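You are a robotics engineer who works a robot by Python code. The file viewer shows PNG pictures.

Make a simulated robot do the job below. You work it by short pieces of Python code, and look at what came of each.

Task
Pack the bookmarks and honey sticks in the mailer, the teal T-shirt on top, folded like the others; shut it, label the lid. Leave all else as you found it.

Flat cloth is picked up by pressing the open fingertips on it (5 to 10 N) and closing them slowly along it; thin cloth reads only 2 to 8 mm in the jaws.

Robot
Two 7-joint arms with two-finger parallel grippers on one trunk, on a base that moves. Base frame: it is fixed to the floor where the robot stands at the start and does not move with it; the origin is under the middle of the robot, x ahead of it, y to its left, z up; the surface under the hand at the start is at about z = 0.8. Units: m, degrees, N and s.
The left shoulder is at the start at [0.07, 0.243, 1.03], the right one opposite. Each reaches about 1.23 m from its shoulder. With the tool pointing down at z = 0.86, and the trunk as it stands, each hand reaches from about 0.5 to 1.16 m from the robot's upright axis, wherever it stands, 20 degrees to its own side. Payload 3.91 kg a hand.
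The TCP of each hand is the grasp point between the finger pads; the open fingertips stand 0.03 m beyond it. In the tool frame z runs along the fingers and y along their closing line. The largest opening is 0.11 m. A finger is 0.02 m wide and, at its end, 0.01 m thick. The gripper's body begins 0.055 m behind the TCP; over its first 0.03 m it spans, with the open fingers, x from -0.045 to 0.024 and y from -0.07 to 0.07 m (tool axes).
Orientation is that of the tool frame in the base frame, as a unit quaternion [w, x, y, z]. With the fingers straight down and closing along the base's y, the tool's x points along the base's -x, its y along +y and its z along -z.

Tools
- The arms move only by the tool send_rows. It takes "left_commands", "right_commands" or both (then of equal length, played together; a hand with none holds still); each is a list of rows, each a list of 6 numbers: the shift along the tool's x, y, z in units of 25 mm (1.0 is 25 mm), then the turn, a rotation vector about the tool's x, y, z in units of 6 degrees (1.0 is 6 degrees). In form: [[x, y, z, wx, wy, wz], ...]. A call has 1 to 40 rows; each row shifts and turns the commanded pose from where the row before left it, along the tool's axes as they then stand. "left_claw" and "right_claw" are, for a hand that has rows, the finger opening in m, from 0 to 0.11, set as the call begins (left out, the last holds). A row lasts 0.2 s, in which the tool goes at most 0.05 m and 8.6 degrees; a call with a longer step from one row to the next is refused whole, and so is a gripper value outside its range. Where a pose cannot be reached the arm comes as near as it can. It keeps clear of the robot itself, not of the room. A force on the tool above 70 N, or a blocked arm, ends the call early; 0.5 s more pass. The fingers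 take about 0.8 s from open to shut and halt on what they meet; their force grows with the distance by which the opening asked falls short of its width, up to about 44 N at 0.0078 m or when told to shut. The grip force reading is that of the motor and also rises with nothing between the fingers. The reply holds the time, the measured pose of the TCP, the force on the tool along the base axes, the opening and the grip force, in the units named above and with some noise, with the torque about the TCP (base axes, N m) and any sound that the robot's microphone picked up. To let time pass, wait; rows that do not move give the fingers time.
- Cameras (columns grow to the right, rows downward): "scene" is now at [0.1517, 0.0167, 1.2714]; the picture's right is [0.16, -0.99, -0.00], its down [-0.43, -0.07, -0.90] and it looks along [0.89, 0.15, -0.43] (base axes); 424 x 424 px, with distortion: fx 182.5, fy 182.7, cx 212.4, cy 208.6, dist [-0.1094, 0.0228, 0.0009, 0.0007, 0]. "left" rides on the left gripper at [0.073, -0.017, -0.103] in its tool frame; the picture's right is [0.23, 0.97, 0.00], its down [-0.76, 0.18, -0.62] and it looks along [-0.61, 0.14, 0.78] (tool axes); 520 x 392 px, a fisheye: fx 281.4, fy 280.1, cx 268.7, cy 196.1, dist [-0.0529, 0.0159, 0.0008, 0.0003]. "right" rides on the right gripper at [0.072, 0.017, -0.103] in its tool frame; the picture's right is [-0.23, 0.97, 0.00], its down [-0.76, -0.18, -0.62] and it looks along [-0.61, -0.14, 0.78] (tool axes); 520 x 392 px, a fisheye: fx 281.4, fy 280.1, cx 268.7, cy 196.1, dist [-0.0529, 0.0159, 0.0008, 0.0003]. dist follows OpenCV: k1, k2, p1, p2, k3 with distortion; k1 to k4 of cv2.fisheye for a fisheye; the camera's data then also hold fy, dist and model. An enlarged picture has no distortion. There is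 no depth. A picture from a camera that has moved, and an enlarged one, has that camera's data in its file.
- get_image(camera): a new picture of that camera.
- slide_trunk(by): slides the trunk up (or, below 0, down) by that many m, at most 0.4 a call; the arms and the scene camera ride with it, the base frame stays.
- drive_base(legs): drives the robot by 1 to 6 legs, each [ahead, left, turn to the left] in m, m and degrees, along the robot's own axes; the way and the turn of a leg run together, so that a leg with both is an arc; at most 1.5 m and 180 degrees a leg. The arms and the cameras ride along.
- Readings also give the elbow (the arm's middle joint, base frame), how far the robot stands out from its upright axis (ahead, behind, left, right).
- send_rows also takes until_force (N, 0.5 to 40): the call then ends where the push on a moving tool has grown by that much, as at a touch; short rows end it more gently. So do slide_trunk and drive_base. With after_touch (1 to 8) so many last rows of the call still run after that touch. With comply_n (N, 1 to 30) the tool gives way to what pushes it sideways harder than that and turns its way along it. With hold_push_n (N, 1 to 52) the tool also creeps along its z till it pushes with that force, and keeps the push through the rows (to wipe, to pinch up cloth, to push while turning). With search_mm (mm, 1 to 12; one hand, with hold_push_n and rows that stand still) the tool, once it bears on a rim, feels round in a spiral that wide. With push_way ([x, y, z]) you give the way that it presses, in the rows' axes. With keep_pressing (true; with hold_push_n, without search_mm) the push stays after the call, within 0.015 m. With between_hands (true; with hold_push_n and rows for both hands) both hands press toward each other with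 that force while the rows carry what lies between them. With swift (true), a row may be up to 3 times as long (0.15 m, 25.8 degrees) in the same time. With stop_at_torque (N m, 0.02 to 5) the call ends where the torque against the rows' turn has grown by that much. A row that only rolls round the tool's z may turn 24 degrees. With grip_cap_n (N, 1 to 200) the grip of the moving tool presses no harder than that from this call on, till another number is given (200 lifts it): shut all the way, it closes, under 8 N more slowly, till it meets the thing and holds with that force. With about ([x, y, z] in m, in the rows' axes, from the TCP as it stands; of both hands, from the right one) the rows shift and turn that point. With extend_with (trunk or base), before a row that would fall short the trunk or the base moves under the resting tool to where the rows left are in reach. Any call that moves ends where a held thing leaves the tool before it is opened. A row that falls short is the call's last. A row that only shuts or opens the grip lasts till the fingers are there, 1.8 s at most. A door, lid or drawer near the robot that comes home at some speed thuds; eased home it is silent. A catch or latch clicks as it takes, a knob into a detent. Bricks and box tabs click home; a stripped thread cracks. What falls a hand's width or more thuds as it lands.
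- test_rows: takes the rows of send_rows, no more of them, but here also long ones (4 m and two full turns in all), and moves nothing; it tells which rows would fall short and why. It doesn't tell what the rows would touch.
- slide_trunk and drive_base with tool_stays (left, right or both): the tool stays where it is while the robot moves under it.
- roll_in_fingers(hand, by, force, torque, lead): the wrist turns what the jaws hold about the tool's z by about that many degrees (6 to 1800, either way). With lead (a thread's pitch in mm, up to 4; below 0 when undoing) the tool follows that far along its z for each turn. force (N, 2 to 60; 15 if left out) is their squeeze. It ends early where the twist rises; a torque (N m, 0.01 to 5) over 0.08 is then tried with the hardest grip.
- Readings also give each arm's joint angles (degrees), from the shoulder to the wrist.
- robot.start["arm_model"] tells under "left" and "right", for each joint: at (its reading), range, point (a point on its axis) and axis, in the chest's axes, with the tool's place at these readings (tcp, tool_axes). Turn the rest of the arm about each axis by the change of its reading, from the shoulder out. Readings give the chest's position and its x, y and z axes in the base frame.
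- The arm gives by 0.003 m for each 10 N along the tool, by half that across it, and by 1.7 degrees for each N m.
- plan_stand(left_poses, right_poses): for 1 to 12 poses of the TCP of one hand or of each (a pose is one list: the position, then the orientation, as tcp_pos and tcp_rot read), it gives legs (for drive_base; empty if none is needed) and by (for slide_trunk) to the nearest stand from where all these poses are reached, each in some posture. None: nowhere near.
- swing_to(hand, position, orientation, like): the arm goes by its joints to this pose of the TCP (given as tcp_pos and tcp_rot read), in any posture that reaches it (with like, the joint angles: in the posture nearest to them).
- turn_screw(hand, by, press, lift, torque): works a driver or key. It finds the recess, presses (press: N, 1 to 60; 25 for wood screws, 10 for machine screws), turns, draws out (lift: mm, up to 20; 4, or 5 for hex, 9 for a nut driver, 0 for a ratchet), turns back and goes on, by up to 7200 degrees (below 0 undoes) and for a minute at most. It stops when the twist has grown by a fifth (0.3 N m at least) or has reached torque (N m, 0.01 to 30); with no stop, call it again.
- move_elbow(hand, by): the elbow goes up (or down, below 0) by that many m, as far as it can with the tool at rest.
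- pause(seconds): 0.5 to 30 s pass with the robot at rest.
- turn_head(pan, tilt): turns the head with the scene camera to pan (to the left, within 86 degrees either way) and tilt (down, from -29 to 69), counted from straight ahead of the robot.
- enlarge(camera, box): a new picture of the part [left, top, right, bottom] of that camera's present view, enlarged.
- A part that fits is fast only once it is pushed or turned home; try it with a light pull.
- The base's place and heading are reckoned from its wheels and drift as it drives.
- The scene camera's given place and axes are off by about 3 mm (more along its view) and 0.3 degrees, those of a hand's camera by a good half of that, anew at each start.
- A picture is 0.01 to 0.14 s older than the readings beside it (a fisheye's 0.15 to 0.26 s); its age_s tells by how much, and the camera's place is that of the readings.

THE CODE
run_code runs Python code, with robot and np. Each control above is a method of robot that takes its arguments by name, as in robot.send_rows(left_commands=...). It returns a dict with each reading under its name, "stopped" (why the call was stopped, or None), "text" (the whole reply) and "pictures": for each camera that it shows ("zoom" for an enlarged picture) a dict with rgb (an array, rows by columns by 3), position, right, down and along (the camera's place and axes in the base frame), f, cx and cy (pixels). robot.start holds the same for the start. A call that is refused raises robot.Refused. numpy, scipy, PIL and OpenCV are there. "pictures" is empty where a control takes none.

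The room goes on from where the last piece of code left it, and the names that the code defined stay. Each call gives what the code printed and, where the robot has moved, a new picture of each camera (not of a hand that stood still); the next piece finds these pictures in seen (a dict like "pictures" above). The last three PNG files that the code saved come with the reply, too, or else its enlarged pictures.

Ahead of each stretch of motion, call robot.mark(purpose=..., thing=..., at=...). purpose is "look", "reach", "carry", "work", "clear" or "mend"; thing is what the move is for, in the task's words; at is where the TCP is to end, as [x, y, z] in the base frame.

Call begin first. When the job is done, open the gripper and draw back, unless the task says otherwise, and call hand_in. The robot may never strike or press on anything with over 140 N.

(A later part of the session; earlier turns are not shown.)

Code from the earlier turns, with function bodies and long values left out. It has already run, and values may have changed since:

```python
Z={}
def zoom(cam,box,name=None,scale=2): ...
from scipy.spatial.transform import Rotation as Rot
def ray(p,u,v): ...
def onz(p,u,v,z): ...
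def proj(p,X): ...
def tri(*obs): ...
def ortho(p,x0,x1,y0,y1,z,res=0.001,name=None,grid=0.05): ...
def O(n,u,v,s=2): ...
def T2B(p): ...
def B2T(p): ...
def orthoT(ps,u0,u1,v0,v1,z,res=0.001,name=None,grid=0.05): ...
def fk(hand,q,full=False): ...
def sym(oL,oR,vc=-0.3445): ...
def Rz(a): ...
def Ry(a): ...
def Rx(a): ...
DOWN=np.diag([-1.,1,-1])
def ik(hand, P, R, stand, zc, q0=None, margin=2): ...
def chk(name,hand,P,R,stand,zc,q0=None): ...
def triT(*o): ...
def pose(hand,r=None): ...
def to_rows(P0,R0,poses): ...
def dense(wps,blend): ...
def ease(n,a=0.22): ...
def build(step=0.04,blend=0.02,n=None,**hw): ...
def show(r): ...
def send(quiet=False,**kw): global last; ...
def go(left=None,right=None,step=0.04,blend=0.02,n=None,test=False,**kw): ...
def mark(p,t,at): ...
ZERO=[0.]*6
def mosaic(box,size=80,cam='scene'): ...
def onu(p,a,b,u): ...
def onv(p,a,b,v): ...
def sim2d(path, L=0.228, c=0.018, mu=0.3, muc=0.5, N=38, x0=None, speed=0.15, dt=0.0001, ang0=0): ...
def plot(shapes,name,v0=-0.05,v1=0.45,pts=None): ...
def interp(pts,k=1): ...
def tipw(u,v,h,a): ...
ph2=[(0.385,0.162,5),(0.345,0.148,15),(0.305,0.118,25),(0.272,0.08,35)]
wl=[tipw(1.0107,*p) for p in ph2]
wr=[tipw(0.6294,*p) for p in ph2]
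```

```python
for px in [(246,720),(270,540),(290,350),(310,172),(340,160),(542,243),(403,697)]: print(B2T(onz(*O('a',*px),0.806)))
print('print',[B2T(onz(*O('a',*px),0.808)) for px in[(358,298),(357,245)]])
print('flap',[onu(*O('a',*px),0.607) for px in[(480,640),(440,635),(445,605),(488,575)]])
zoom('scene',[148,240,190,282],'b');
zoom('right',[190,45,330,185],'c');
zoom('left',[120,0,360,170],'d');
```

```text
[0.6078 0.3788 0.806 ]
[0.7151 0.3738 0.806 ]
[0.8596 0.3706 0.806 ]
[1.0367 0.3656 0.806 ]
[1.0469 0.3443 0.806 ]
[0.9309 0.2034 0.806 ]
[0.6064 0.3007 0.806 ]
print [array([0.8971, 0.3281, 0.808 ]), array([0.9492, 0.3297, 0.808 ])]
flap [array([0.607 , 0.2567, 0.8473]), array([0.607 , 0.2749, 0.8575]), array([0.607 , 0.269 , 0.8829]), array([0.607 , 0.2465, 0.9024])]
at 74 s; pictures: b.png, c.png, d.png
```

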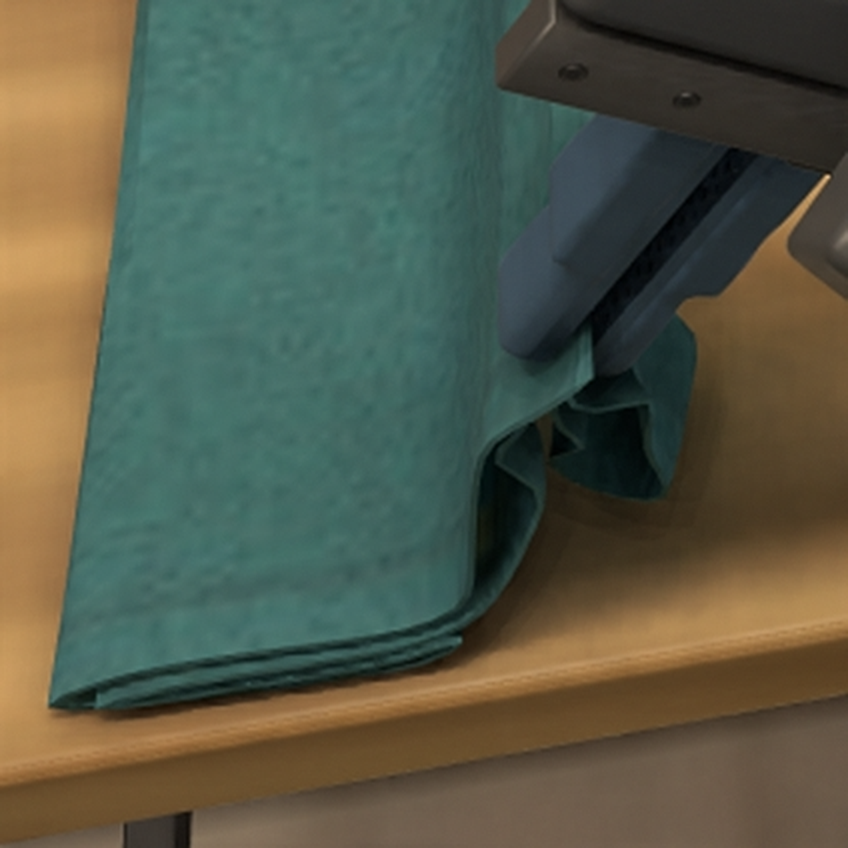

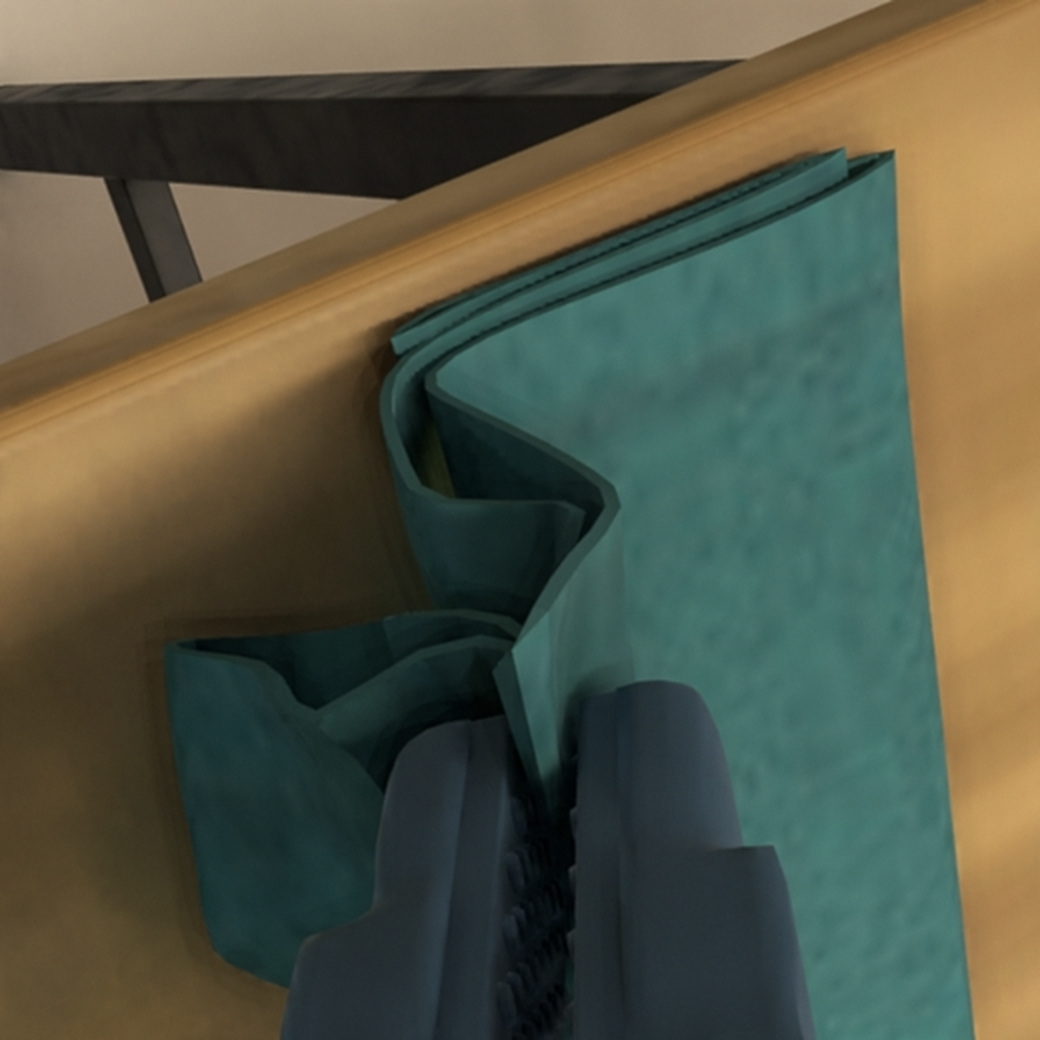

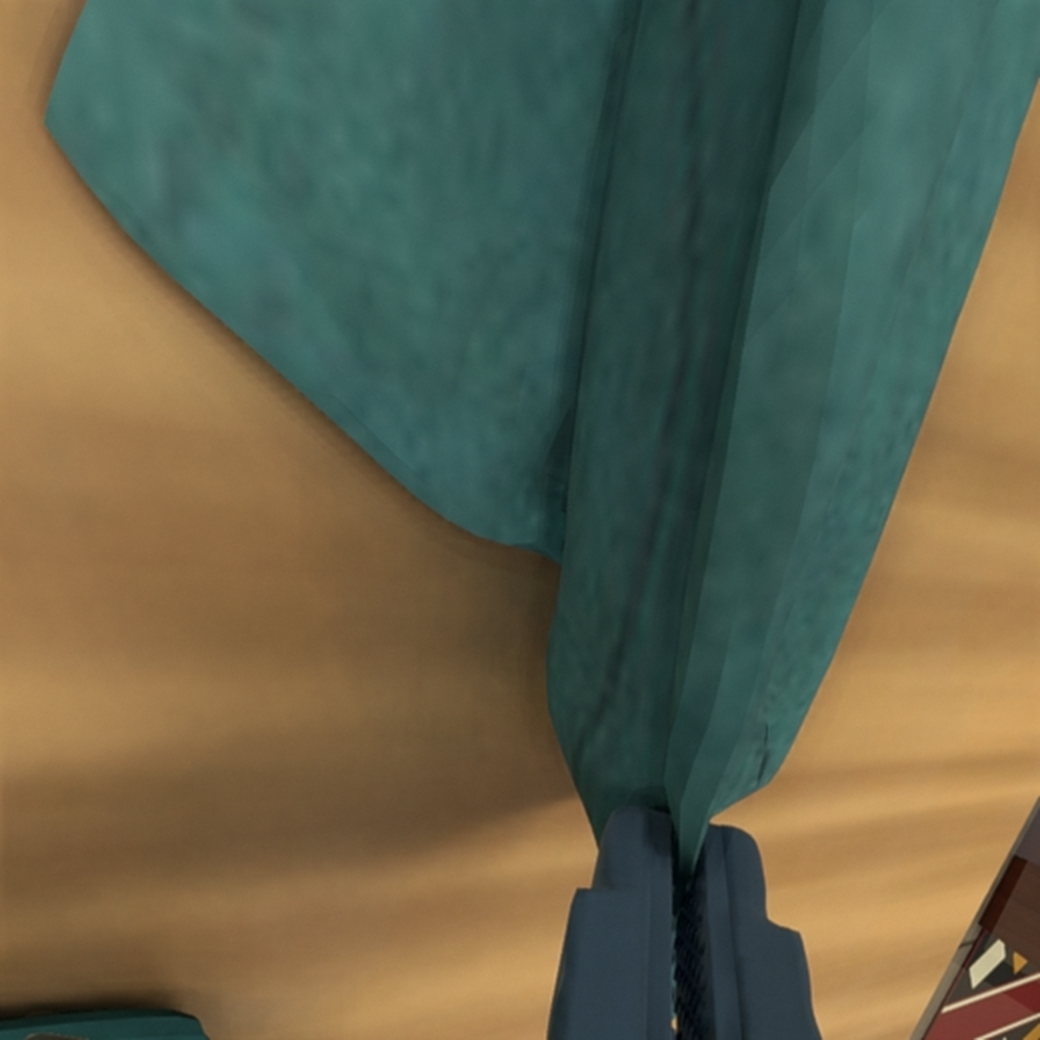

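```python
ph3=[(0.276,0.05,38),(0.270,0.028,40),(0.245,0.018,40),(0.220,0.016,40)]
wl=[tipw(1.0107,p[0]-0.003,*p[1:]) for p in ph3]; wr=[tipw(0.6294,*p) for p in ph3]
go(left=wl,right=wr,step=0.014,blend=0.006,test=True)
go(left=wl,right=wr,step=0.014,blend=0.006);
zoom('scene',[130,185,230,285],'a');
zoom('right',[190,45,350,205],'c');
zoom('left',[150,0,390,170],'d');
```

```text
10 rows every row is in reach
t=76.9 stop=None
 left P[1.011  0.1971 0.839 ] z[-0.    0.65 -0.76] y[0.   0.76 0.65] F[-1.  -0.3 -1.3] T[-0.    0.03  0.  ] open 0.0037 grip 15.5 q[  81    2 -104   57   67 -106   55]
 right P[0.6301 0.2015 0.8391] z[-0.    0.64 -0.77] y[0.   0.77 0.64] F[ 0.5 -0.1  0.1] T[-0.03 -0.01  0.02] open 0.0041 grip 11.9 q[ 54  48 -81 128  69 -51  75]
left joints allow a turn about the tool's z of: [220.0, -120.0]
right joints allow a turn about the tool's z of: [140.0, -340.0]
at 77 s; pictures: scene, right, left, a.png, c.png, d.png
```

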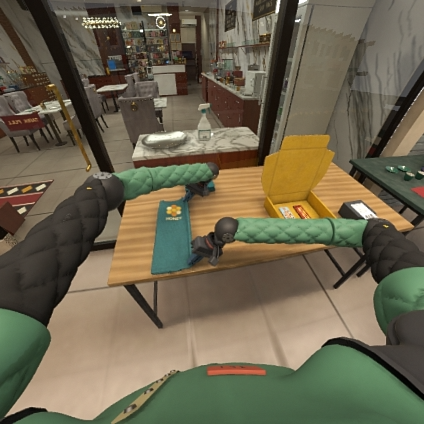

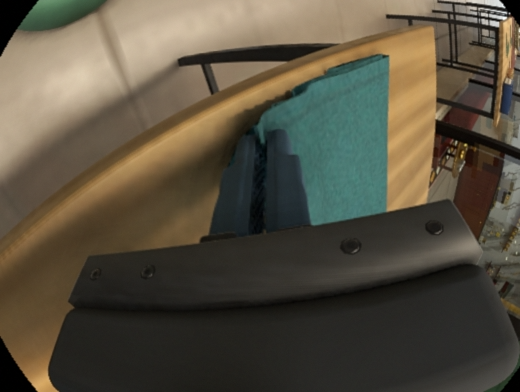

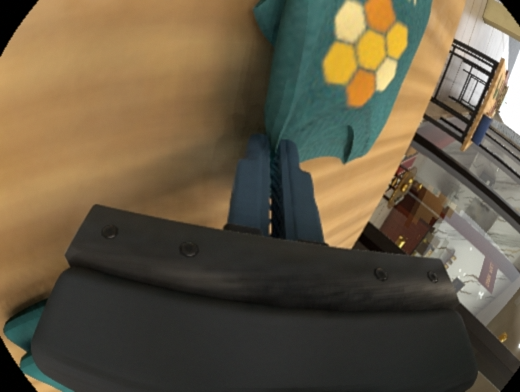

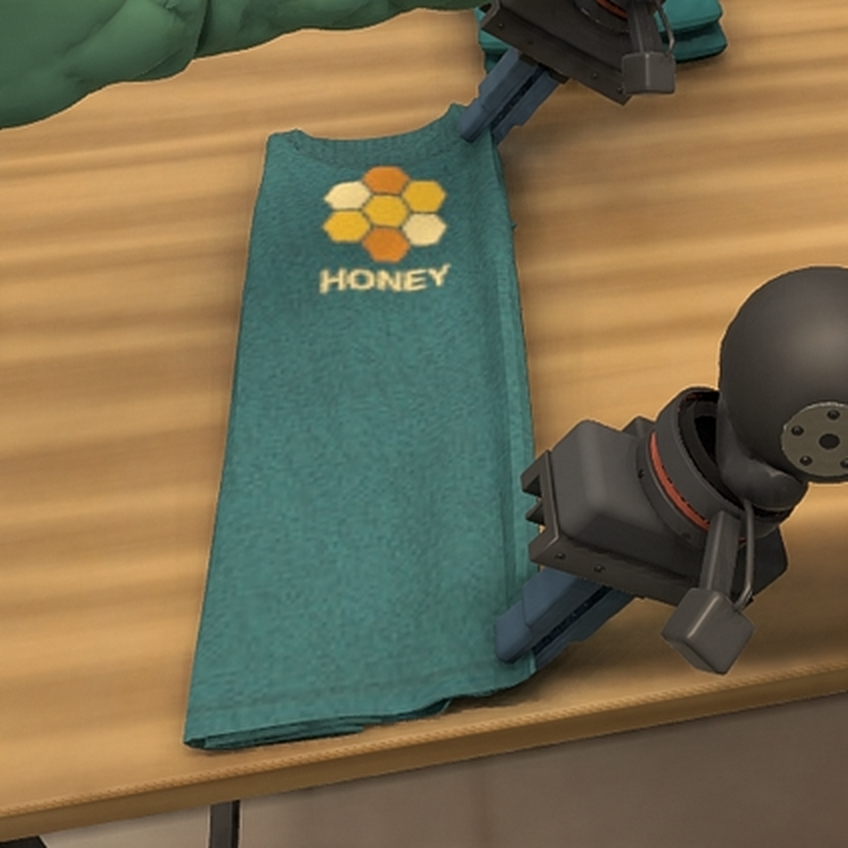

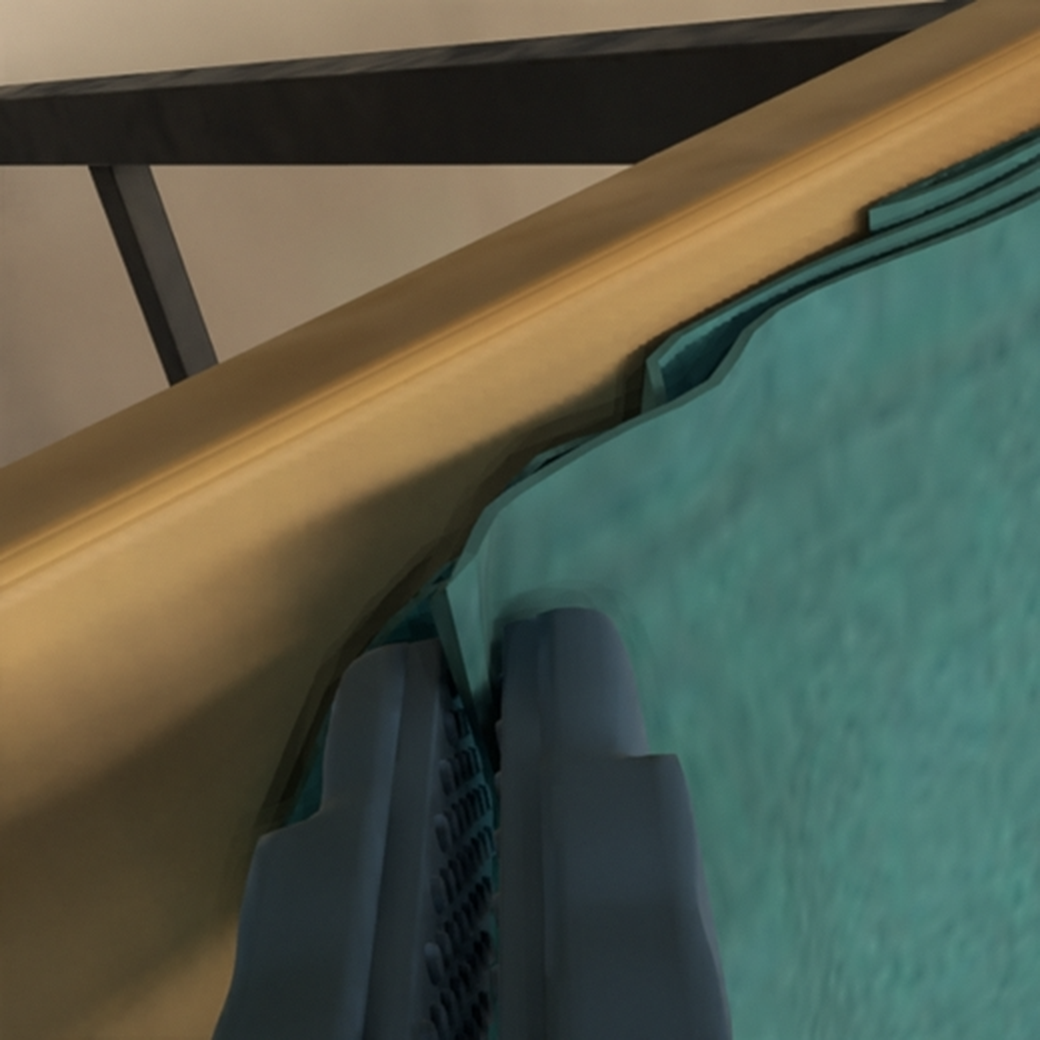

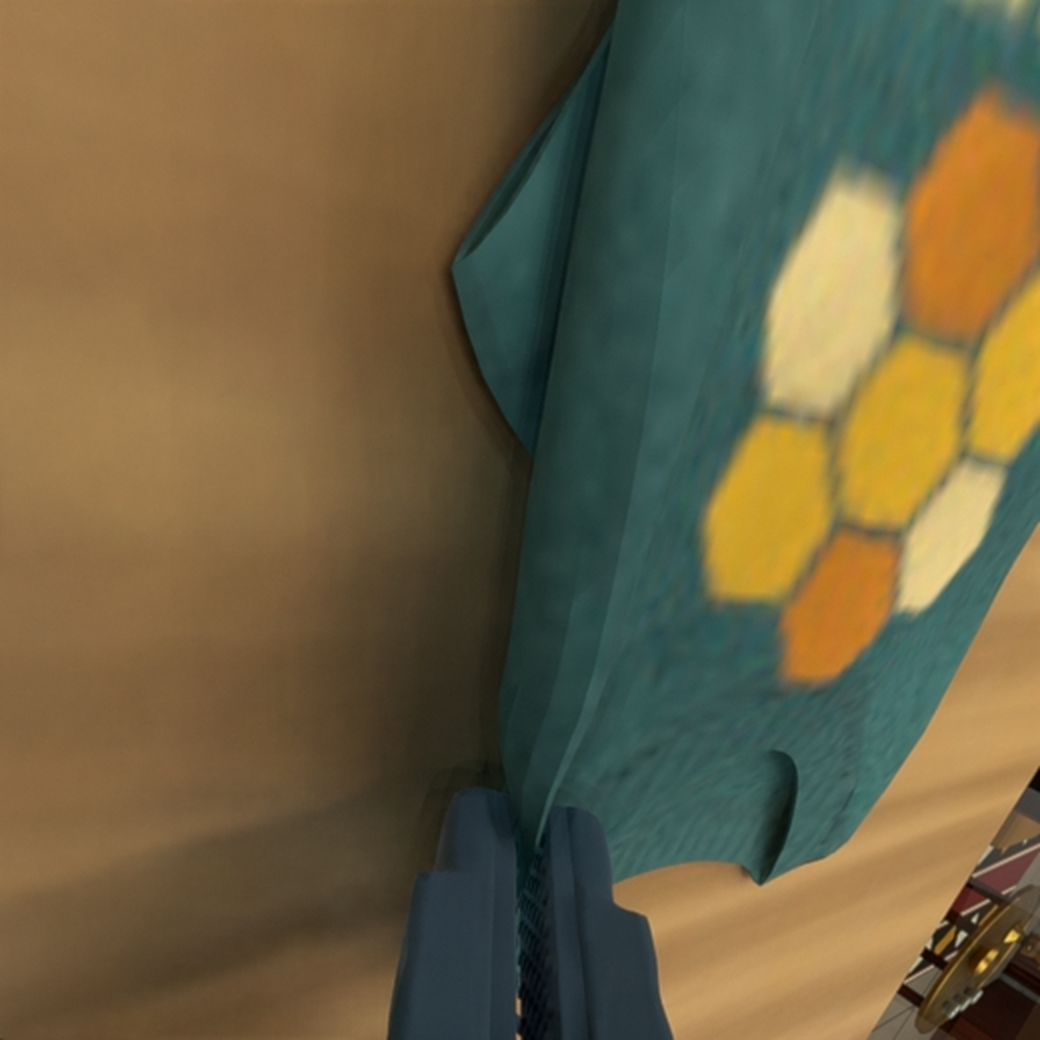

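```python
for px in [(185,744),(237,360),(269,137),(533,680),(530,370),(512,228),(495,150),(385,212)]: print(B2T(onz(*O('a',*px),0.808)))
print('sleeve tip',B2T(onz(*O('d',452,266),0.803)))
zoom('scene',[150,250,200,285],'b');
orthoT([Z['a']],0.55,1.15,0.1,0.5,0.808,res=0.0006,name='o1');
```

```text
[0.6111 0.3761 0.808 ]
[0.8446 0.3647 0.808 ]
[1.0429 0.3537 0.808 ]
[0.6151 0.2167 0.808 ]
[0.8076 0.2005 0.808 ]
[0.9261 0.201  0.808 ]
[1.0029 0.2059 0.808 ]
[0.9549 0.2789 0.808 ]
sleeve tip [0.9391 0.1969 0.803 ]
at 77 s; pictures: b.png, o1.png
```

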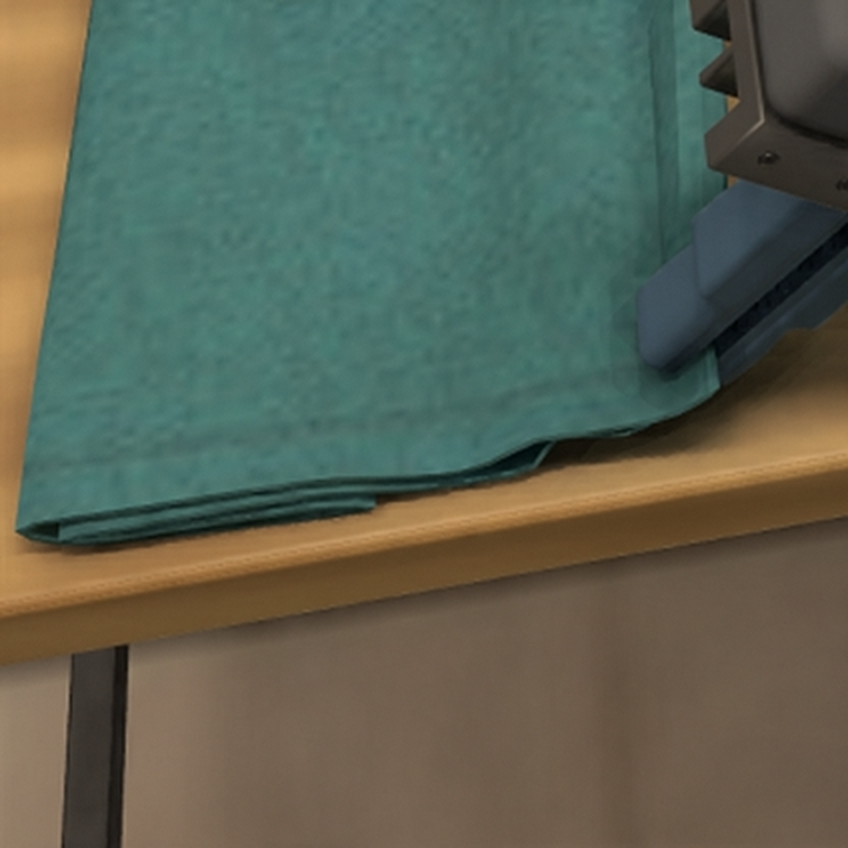

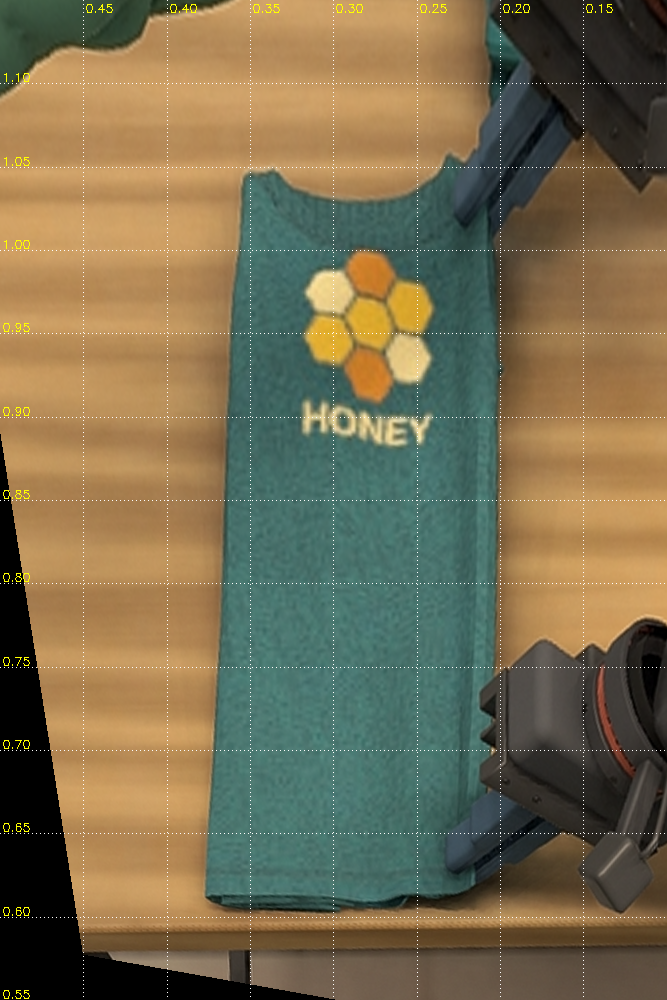

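```python
go(left=[tipw(1.0107,0.206,0.016,40)],right=[tipw(0.6294,0.213,0.016,40)],n=2,quiet=True)
mark('clear','teal T-shirt',[1.01,0.15,0.89])
send(left_commands=[[0,0,-0.05,0,0,0],[0,0,-0.15,0,0,0],[0,0,-0.4,0,0,0],[0,0,-0.6,0,0,0],[0,0,-0.6,0,0,0]],right_commands=[[0,0,-0.05,0,0,0],[0,0,-0.15,0,0,0],[0,0,-0.4,0,0,0],[0,0,-0.6,0,0,0],[0,0,-0.6,0,0,0]],left_claw=0.022,right_claw=0.022)
zoom('scene',[130,185,230,285],'a');
orthoT([Z['a']],0.55,1.15,0.1,0.5,0.808,res=0.0006,name='o1');
zoom('right',[190,45,350,205],'c');
```

```text
t=79.3 stop=None
 left P[1.0097 0.1588 0.8738] z[ 0.    0.64 -0.77] y[0.   0.77 0.64] F[ 0.7 -0.8  0.6] T[0.   0.01 0.03] open 0.0218 grip 0.0 q[  82    0 -102   55   68 -108   55]
 right P[0.6289 0.1671 0.8733] z[-0.    0.65 -0.76] y[0.   0.76 0.65] F[-0.6 -0.   0.1] T[-0.    0.02  0.02] open 0.0222 grip 0.1 q[ 56  52 -80 130  74 -51  72]
left joints allow a turn about the tool's z of: [220.0, -120.0]
right joints allow a turn about the tool's z of: [100.0, -250.0]
at 79 s; pictures: scene, right, left, a.png, o1.png, c.png
```

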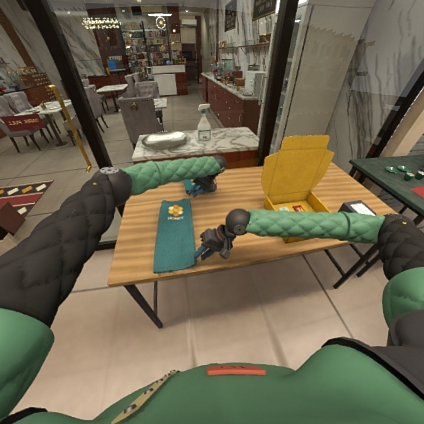

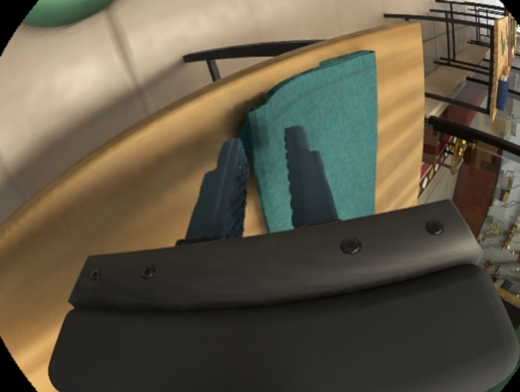

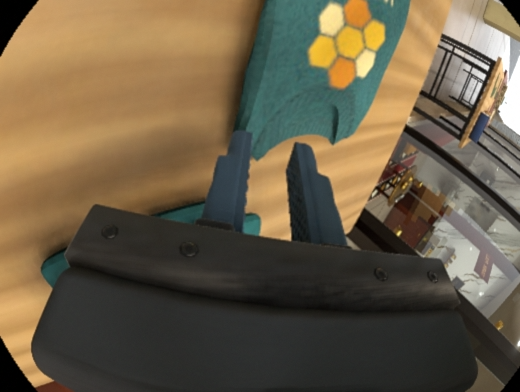

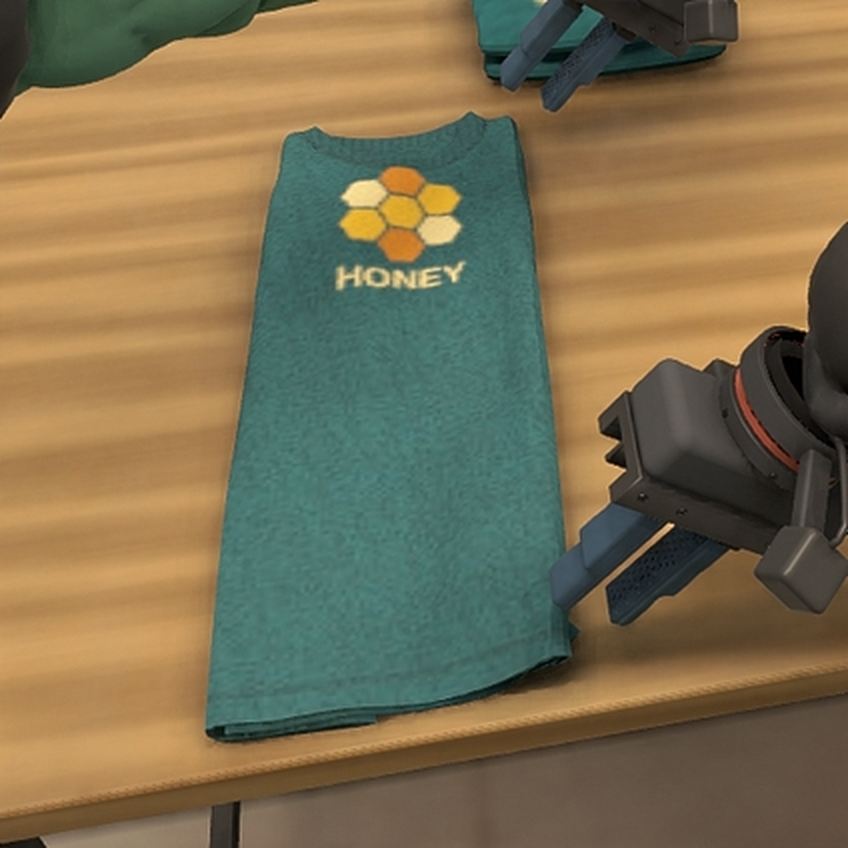

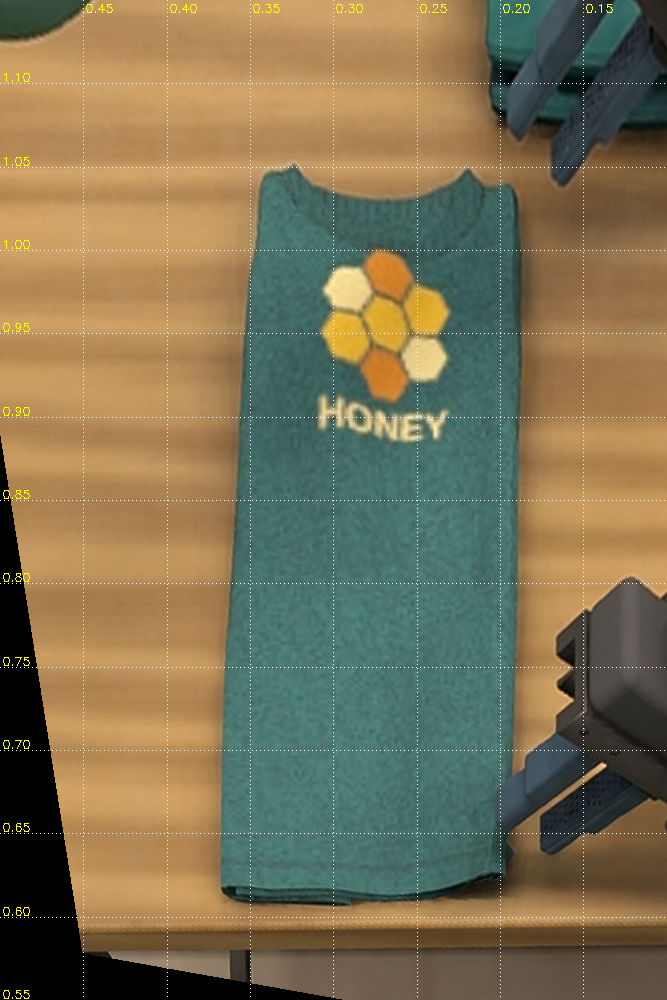

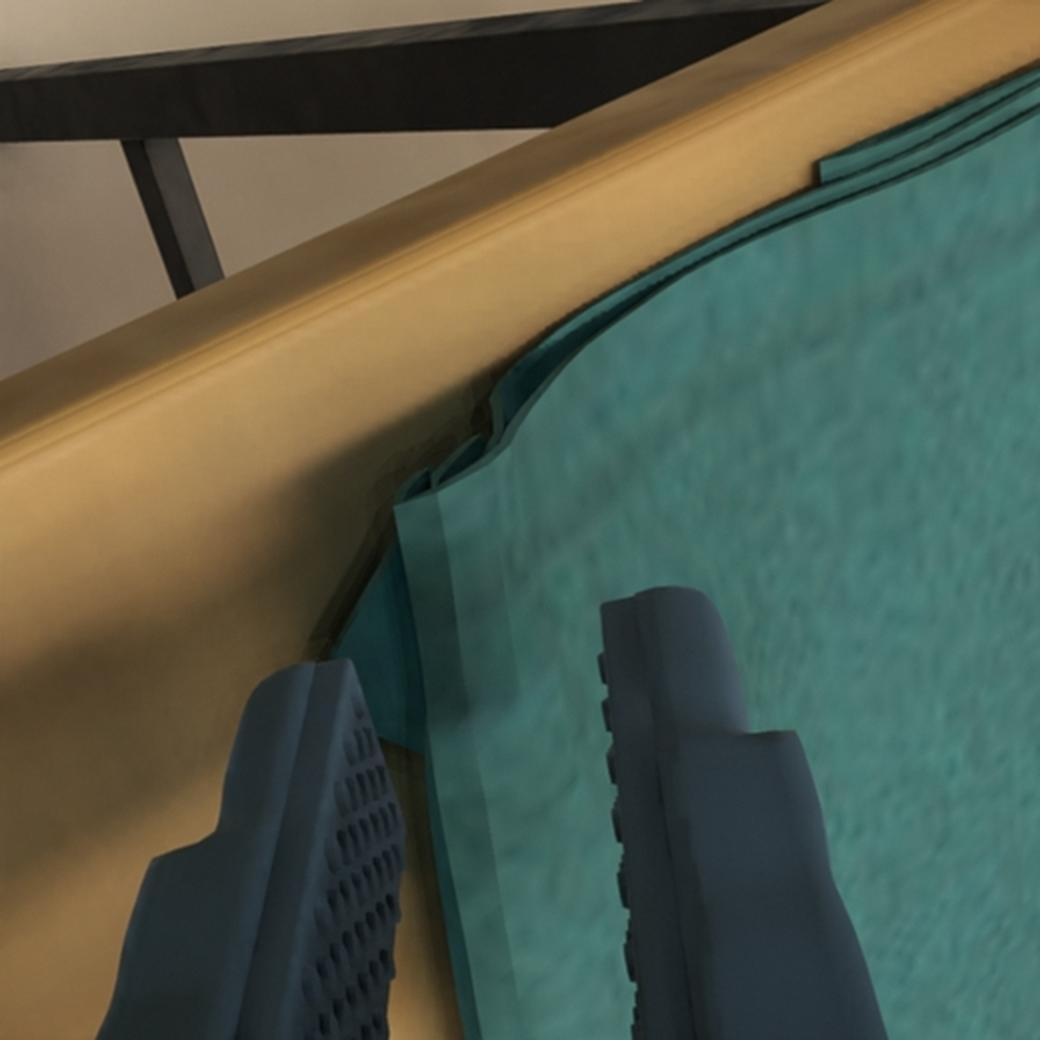

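```python
RL=Rz(-2)@Rx(-8)@Rz(-90)@DOWN; RR=Rz(-2)@Rx(8)@Rz(90)@DOWN
def tp(P,R): return (np.array(P,float)-0.03*R[:,2],R)
wl=[tp([0.98,0.28,0.89],Rz(-30)@Rx(10)@DOWN),tp([0.84,0.34,0.875],RL),tp([0.830,0.328,0.82],RL)]
wr=[tp([0.68,0.18,0.89],Rz(30)@Rx(20)@DOWN),tp([0.815,0.21,0.875],RR),tp([0.826,0.222,0.82],RR)]
go(left=wl,right=wr,test=True,step=0.035)
```

```text
24 rows every row is in reach
at 79 s; pictures: scene
```

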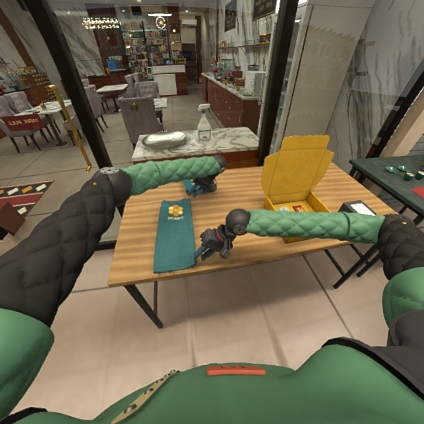

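```python
def boxpts(x,y,z,d=0.008):
    g=[np.linspace(a,b,max(2,int((b-a)/d)+1)) for a,b in(x,y,z)]; return np.stack(np.meshgrid(*g),-1).reshape(-1,3)
def handpts(hand,op=0.0):
    s=-1 if hand=='left' else 1
    P=[boxpts((-0.045,0.024),(-0.07,0.07),(-0.085,-0.055)),boxpts((-0.045,0.04),(-0.07,0.07),(-0.125,-0.085)),boxpts((-0.04,0.04),(-0.04,0.04),(-0.17,-0.125)),boxpts((0.055,0.10),(s*0.017-0.02,s*0.017+0.02),(-0.14,-0.09))]
    b=boxpts((-0.055,0.055),(-0.055,0.055),(-0.055,0.055)); P.append(b[np.linalg.norm(b,axis=1)<=0.056]+[0,0,-0.2])
    for k in(1,-1):
        P.append(boxpts((-0.01,0.01),(op/2,op/2+0.01),(0.005,0.03),0.004)*[1,k,1]);P.append(boxpts((-0.011,0.011),(op/2,op/2+0.018),(-0.055,0.005),0.005)*[1,k,1])
    return np.vstack(P)
from scipy.spatial import cKDTree
def roll(hand,rows):
    P,R=pose(hand); out=[]
    for r_ in rows:
        P=P+R@np.array(r_[:3])*0.025; R=R@Rot.from_rotvec(np.radians(np.array(r_[3:])*6)).as_matrix(); out.append((P,R))
    return out
def hh(c,ol,orr):
    n=len(list(c.values())[0]); A=roll('left',c.get('left_commands',[ZERO]*n));B=roll('right',c.get('right_commands',[ZERO]*n)); a=handpts('left',ol);b=handpts('right',orr)
    return np.array([cKDTree(a@R.T+P).query(b@R2.T+P2)[0].min() for (P,R),(P2,R2) in zip(A,B)]).round(3)
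c=build(0.035,0.02,left=wl,right=wr); d=hh(c,0.06,0.06); print(d)
assert d.min()>0.02
mark('reach','teal T-shirt',[0.830,0.332,0.838])
send(**c,left_claw=0.06,right_claw=0.06);
zoom('scene',[130,185,230,285],'a');
```

```text
[0.225 0.216 0.202 0.186 0.17  0.158 0.151 0.149 0.151 0.14  0.125 0.113 0.091 0.071 0.055 0.046 0.042 0.043 0.049 0.057 0.056 0.05  0.044 0.041]
t=85.2 stop=None
 left P[0.8308 0.3307 0.8485] z[-0.   -0.14 -0.99] y[ 1.   -0.03  0.  ] F[0.3 0.  0.1] T[-0.01 -0.01  0.  ] open 0.0597 grip 0.0 q[ 76  41 -94 106  80 -73 -27]
 right P[0.8264 0.2168 0.851 ] z[ 0.01  0.13 -0.99] y[-1.    0.04 -0.  ] F[-0.3 -0.3  0.4] T[0.   0.01 0.01] open 0.0600 grip 0.1 q[ 74  31 -90 103  76 -77 -16]
left joints allow a turn about the tool's z of: [140.0, -200.0]
right joints allow a turn about the tool's z of: [210.0, -150.0]
at 85 s; pictures: scene, right, left, a.png
```

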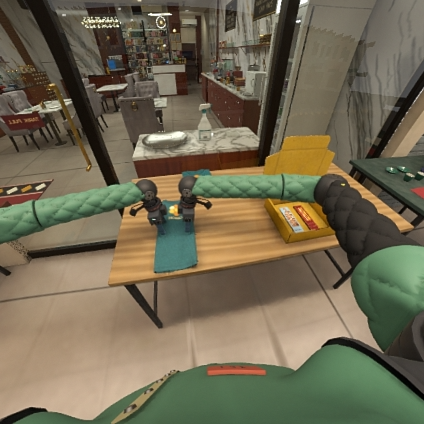

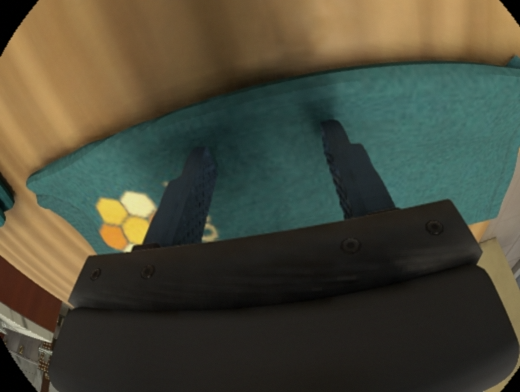

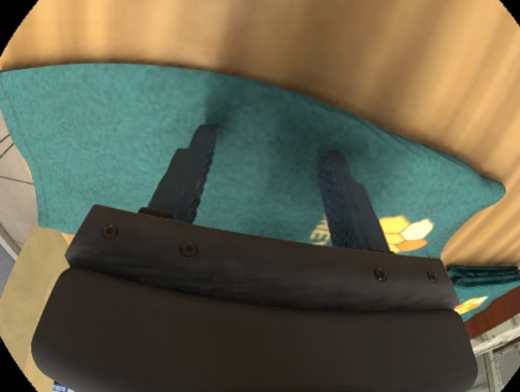

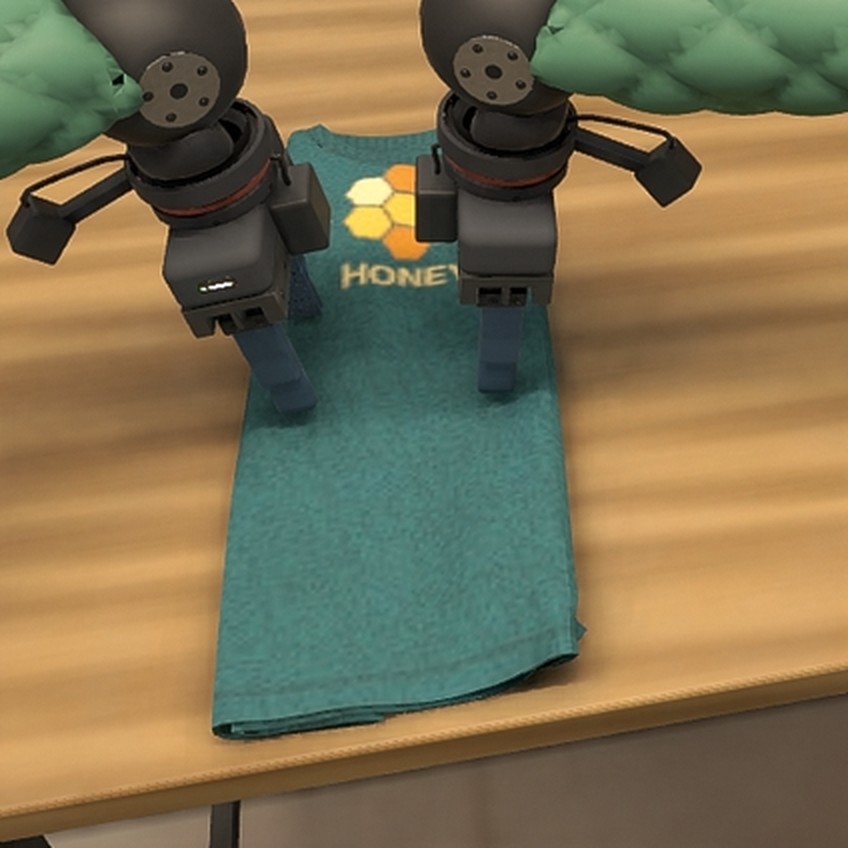

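```python
RL=Rz(-2)@Rx(-3)@Rz(-90)@DOWN; RR=Rz(-2)@Rx(3)@Rz(90)@DOWN
go(left=[tp([0.830,0.329,0.805],RL)],right=[tp([0.826,0.221,0.805],RR)],n=3,quiet=True)
send(left_commands=[ZERO]*5,right_commands=[ZERO]*5,hold_push_n=7);
mark('work','teal T-shirt',[0.830,0.33,0.835])
send(left_commands=[ZERO]*6,right_commands=[ZERO]*6,hold_push_n=7,left_claw=0.0,right_claw=0.0,grip_cap_n=40);
zoom('scene',[130,185,230,285],'a');
```

```text
t=87.7 stop=None
 left P[0.8299 0.3295 0.834 ] z[-0.   -0.05 -1.  ] y[ 1.   -0.05  0.  ] F[-0.4  0.5  7.1] T[ 0.04 -0.03 -0.01] open 0.0597 grip 0.2 q[ 77  39 -96 104  77 -76 -26]
 right P[0.8256 0.2197 0.8341] z[ 0.    0.06 -1.  ] y[-1.    0.03 -0.  ] F[0.9 1.7 7.8] T[ 0.03 -0.02 -0.01] open 0.0600 grip 0.0 q[ 75  29 -93 101  75 -79 -15]
left joints allow a turn about the tool's z of: [140.0, -200.0]
right joints allow a turn about the tool's z of: [210.0, -150.0]
t=90.5 stop=None
 left P[0.8301 0.3295 0.8343] z[-0.   -0.06 -1.  ] y[ 1.   -0.04  0.  ] F[-0.5 -0.4  5.4] T[-0.01  0.09  0.02] open 0.0060 grip 34.0 q[ 77  39 -95 104  77 -76 -26]
 right P[0.8257 0.2189 0.8354] z[ 0.    0.05 -1.  ] y[-1.    0.03  0.  ] F[0.3 0.9 7.1] T[ 0.03  0.04 -0.02] open 0.0078 grip 22.9 q[ 75  29 -93 101  75 -79 -15]
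left joints allow a turn about the tool's z of: [140.0, -200.0]
right joints allow a turn about the tool's z of: [210.0, -150.0]
at 91 s; pictures: scene, right, left, a.png
```

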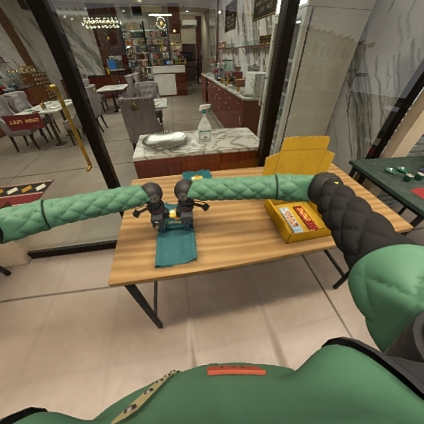

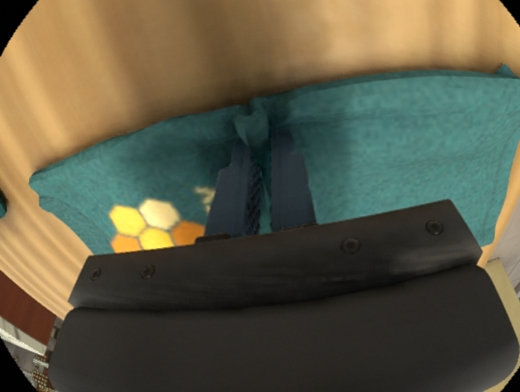

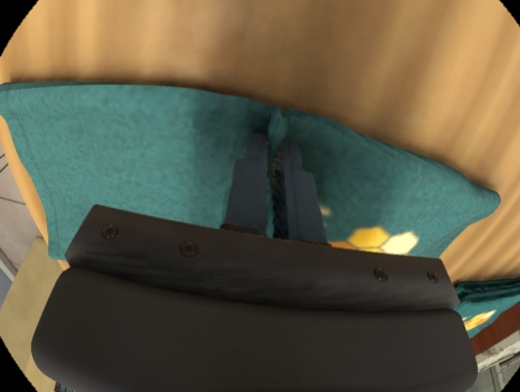

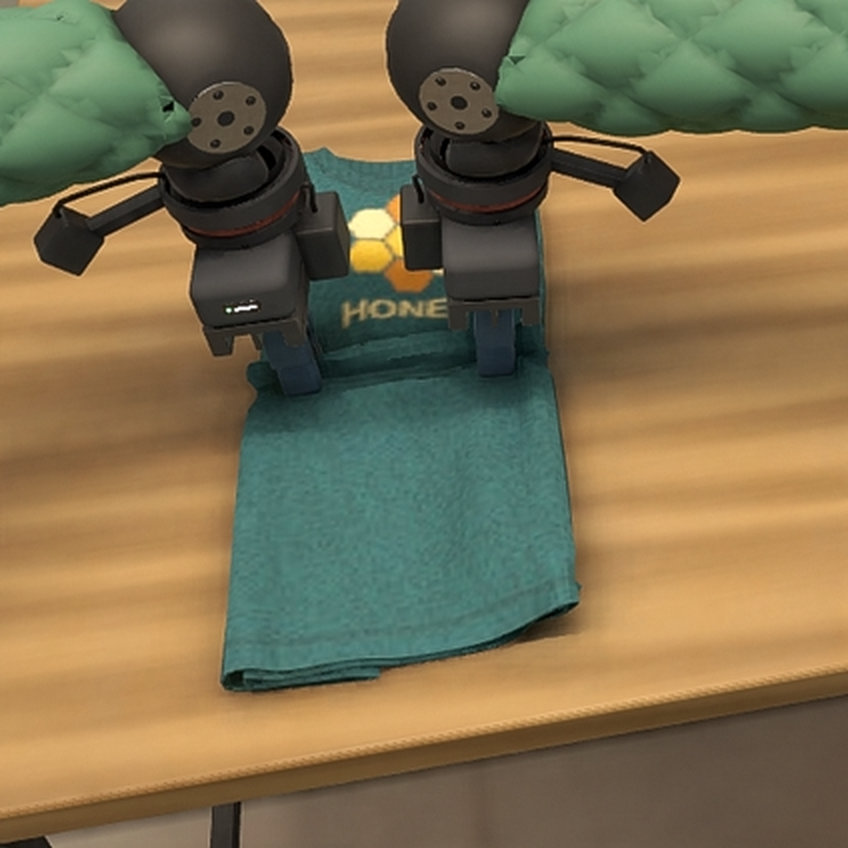

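```python
mark('carry','teal T-shirt',[0.80,0.274,1.12])
RL0=Rx(-3)@Rz(-90)@DOWN; RR0=Rx(3)@Rz(90)@DOWN
wl=[tp([0.830,0.329,0.99],RL),tp([0.80,0.275,1.09],RL0)]; wr=[tp([0.826,0.2205,0.99],RR),tp([0.80,0.166,1.09],RR0)]
go(left=wl,right=wr,step=0.022);
zoom('scene',[130,150,250,270],'a');
```

```text
t=96.3 stop=None
 left P[0.7996 0.2742 1.1186] z[-0.01 -0.05 -1.  ] y[ 1.   -0.   -0.01] F[ 0.4 -0.7 -0.3] T[-0.05  0.03  0.  ] open 0.0060 grip 32.9 q[ 94  37 -85 111  96 -92 -15]
 right P[0.7977 0.1633 1.116 ] z[ 0.    0.05 -1.  ] y[-1.  0. -0.] F[-0.4  0.9 -0.3] T[ 0.03 -0.01  0.02] open 0.0073 grip 19.4 q[ 91  36 -82 111  94 -95 -15]
left joints allow a turn about the tool's z of: [150.0, -190.0]
right joints allow a turn about the tool's z of: [190.0, -150.0]
at 97 s; pictures: scene, right, left, a.png
```

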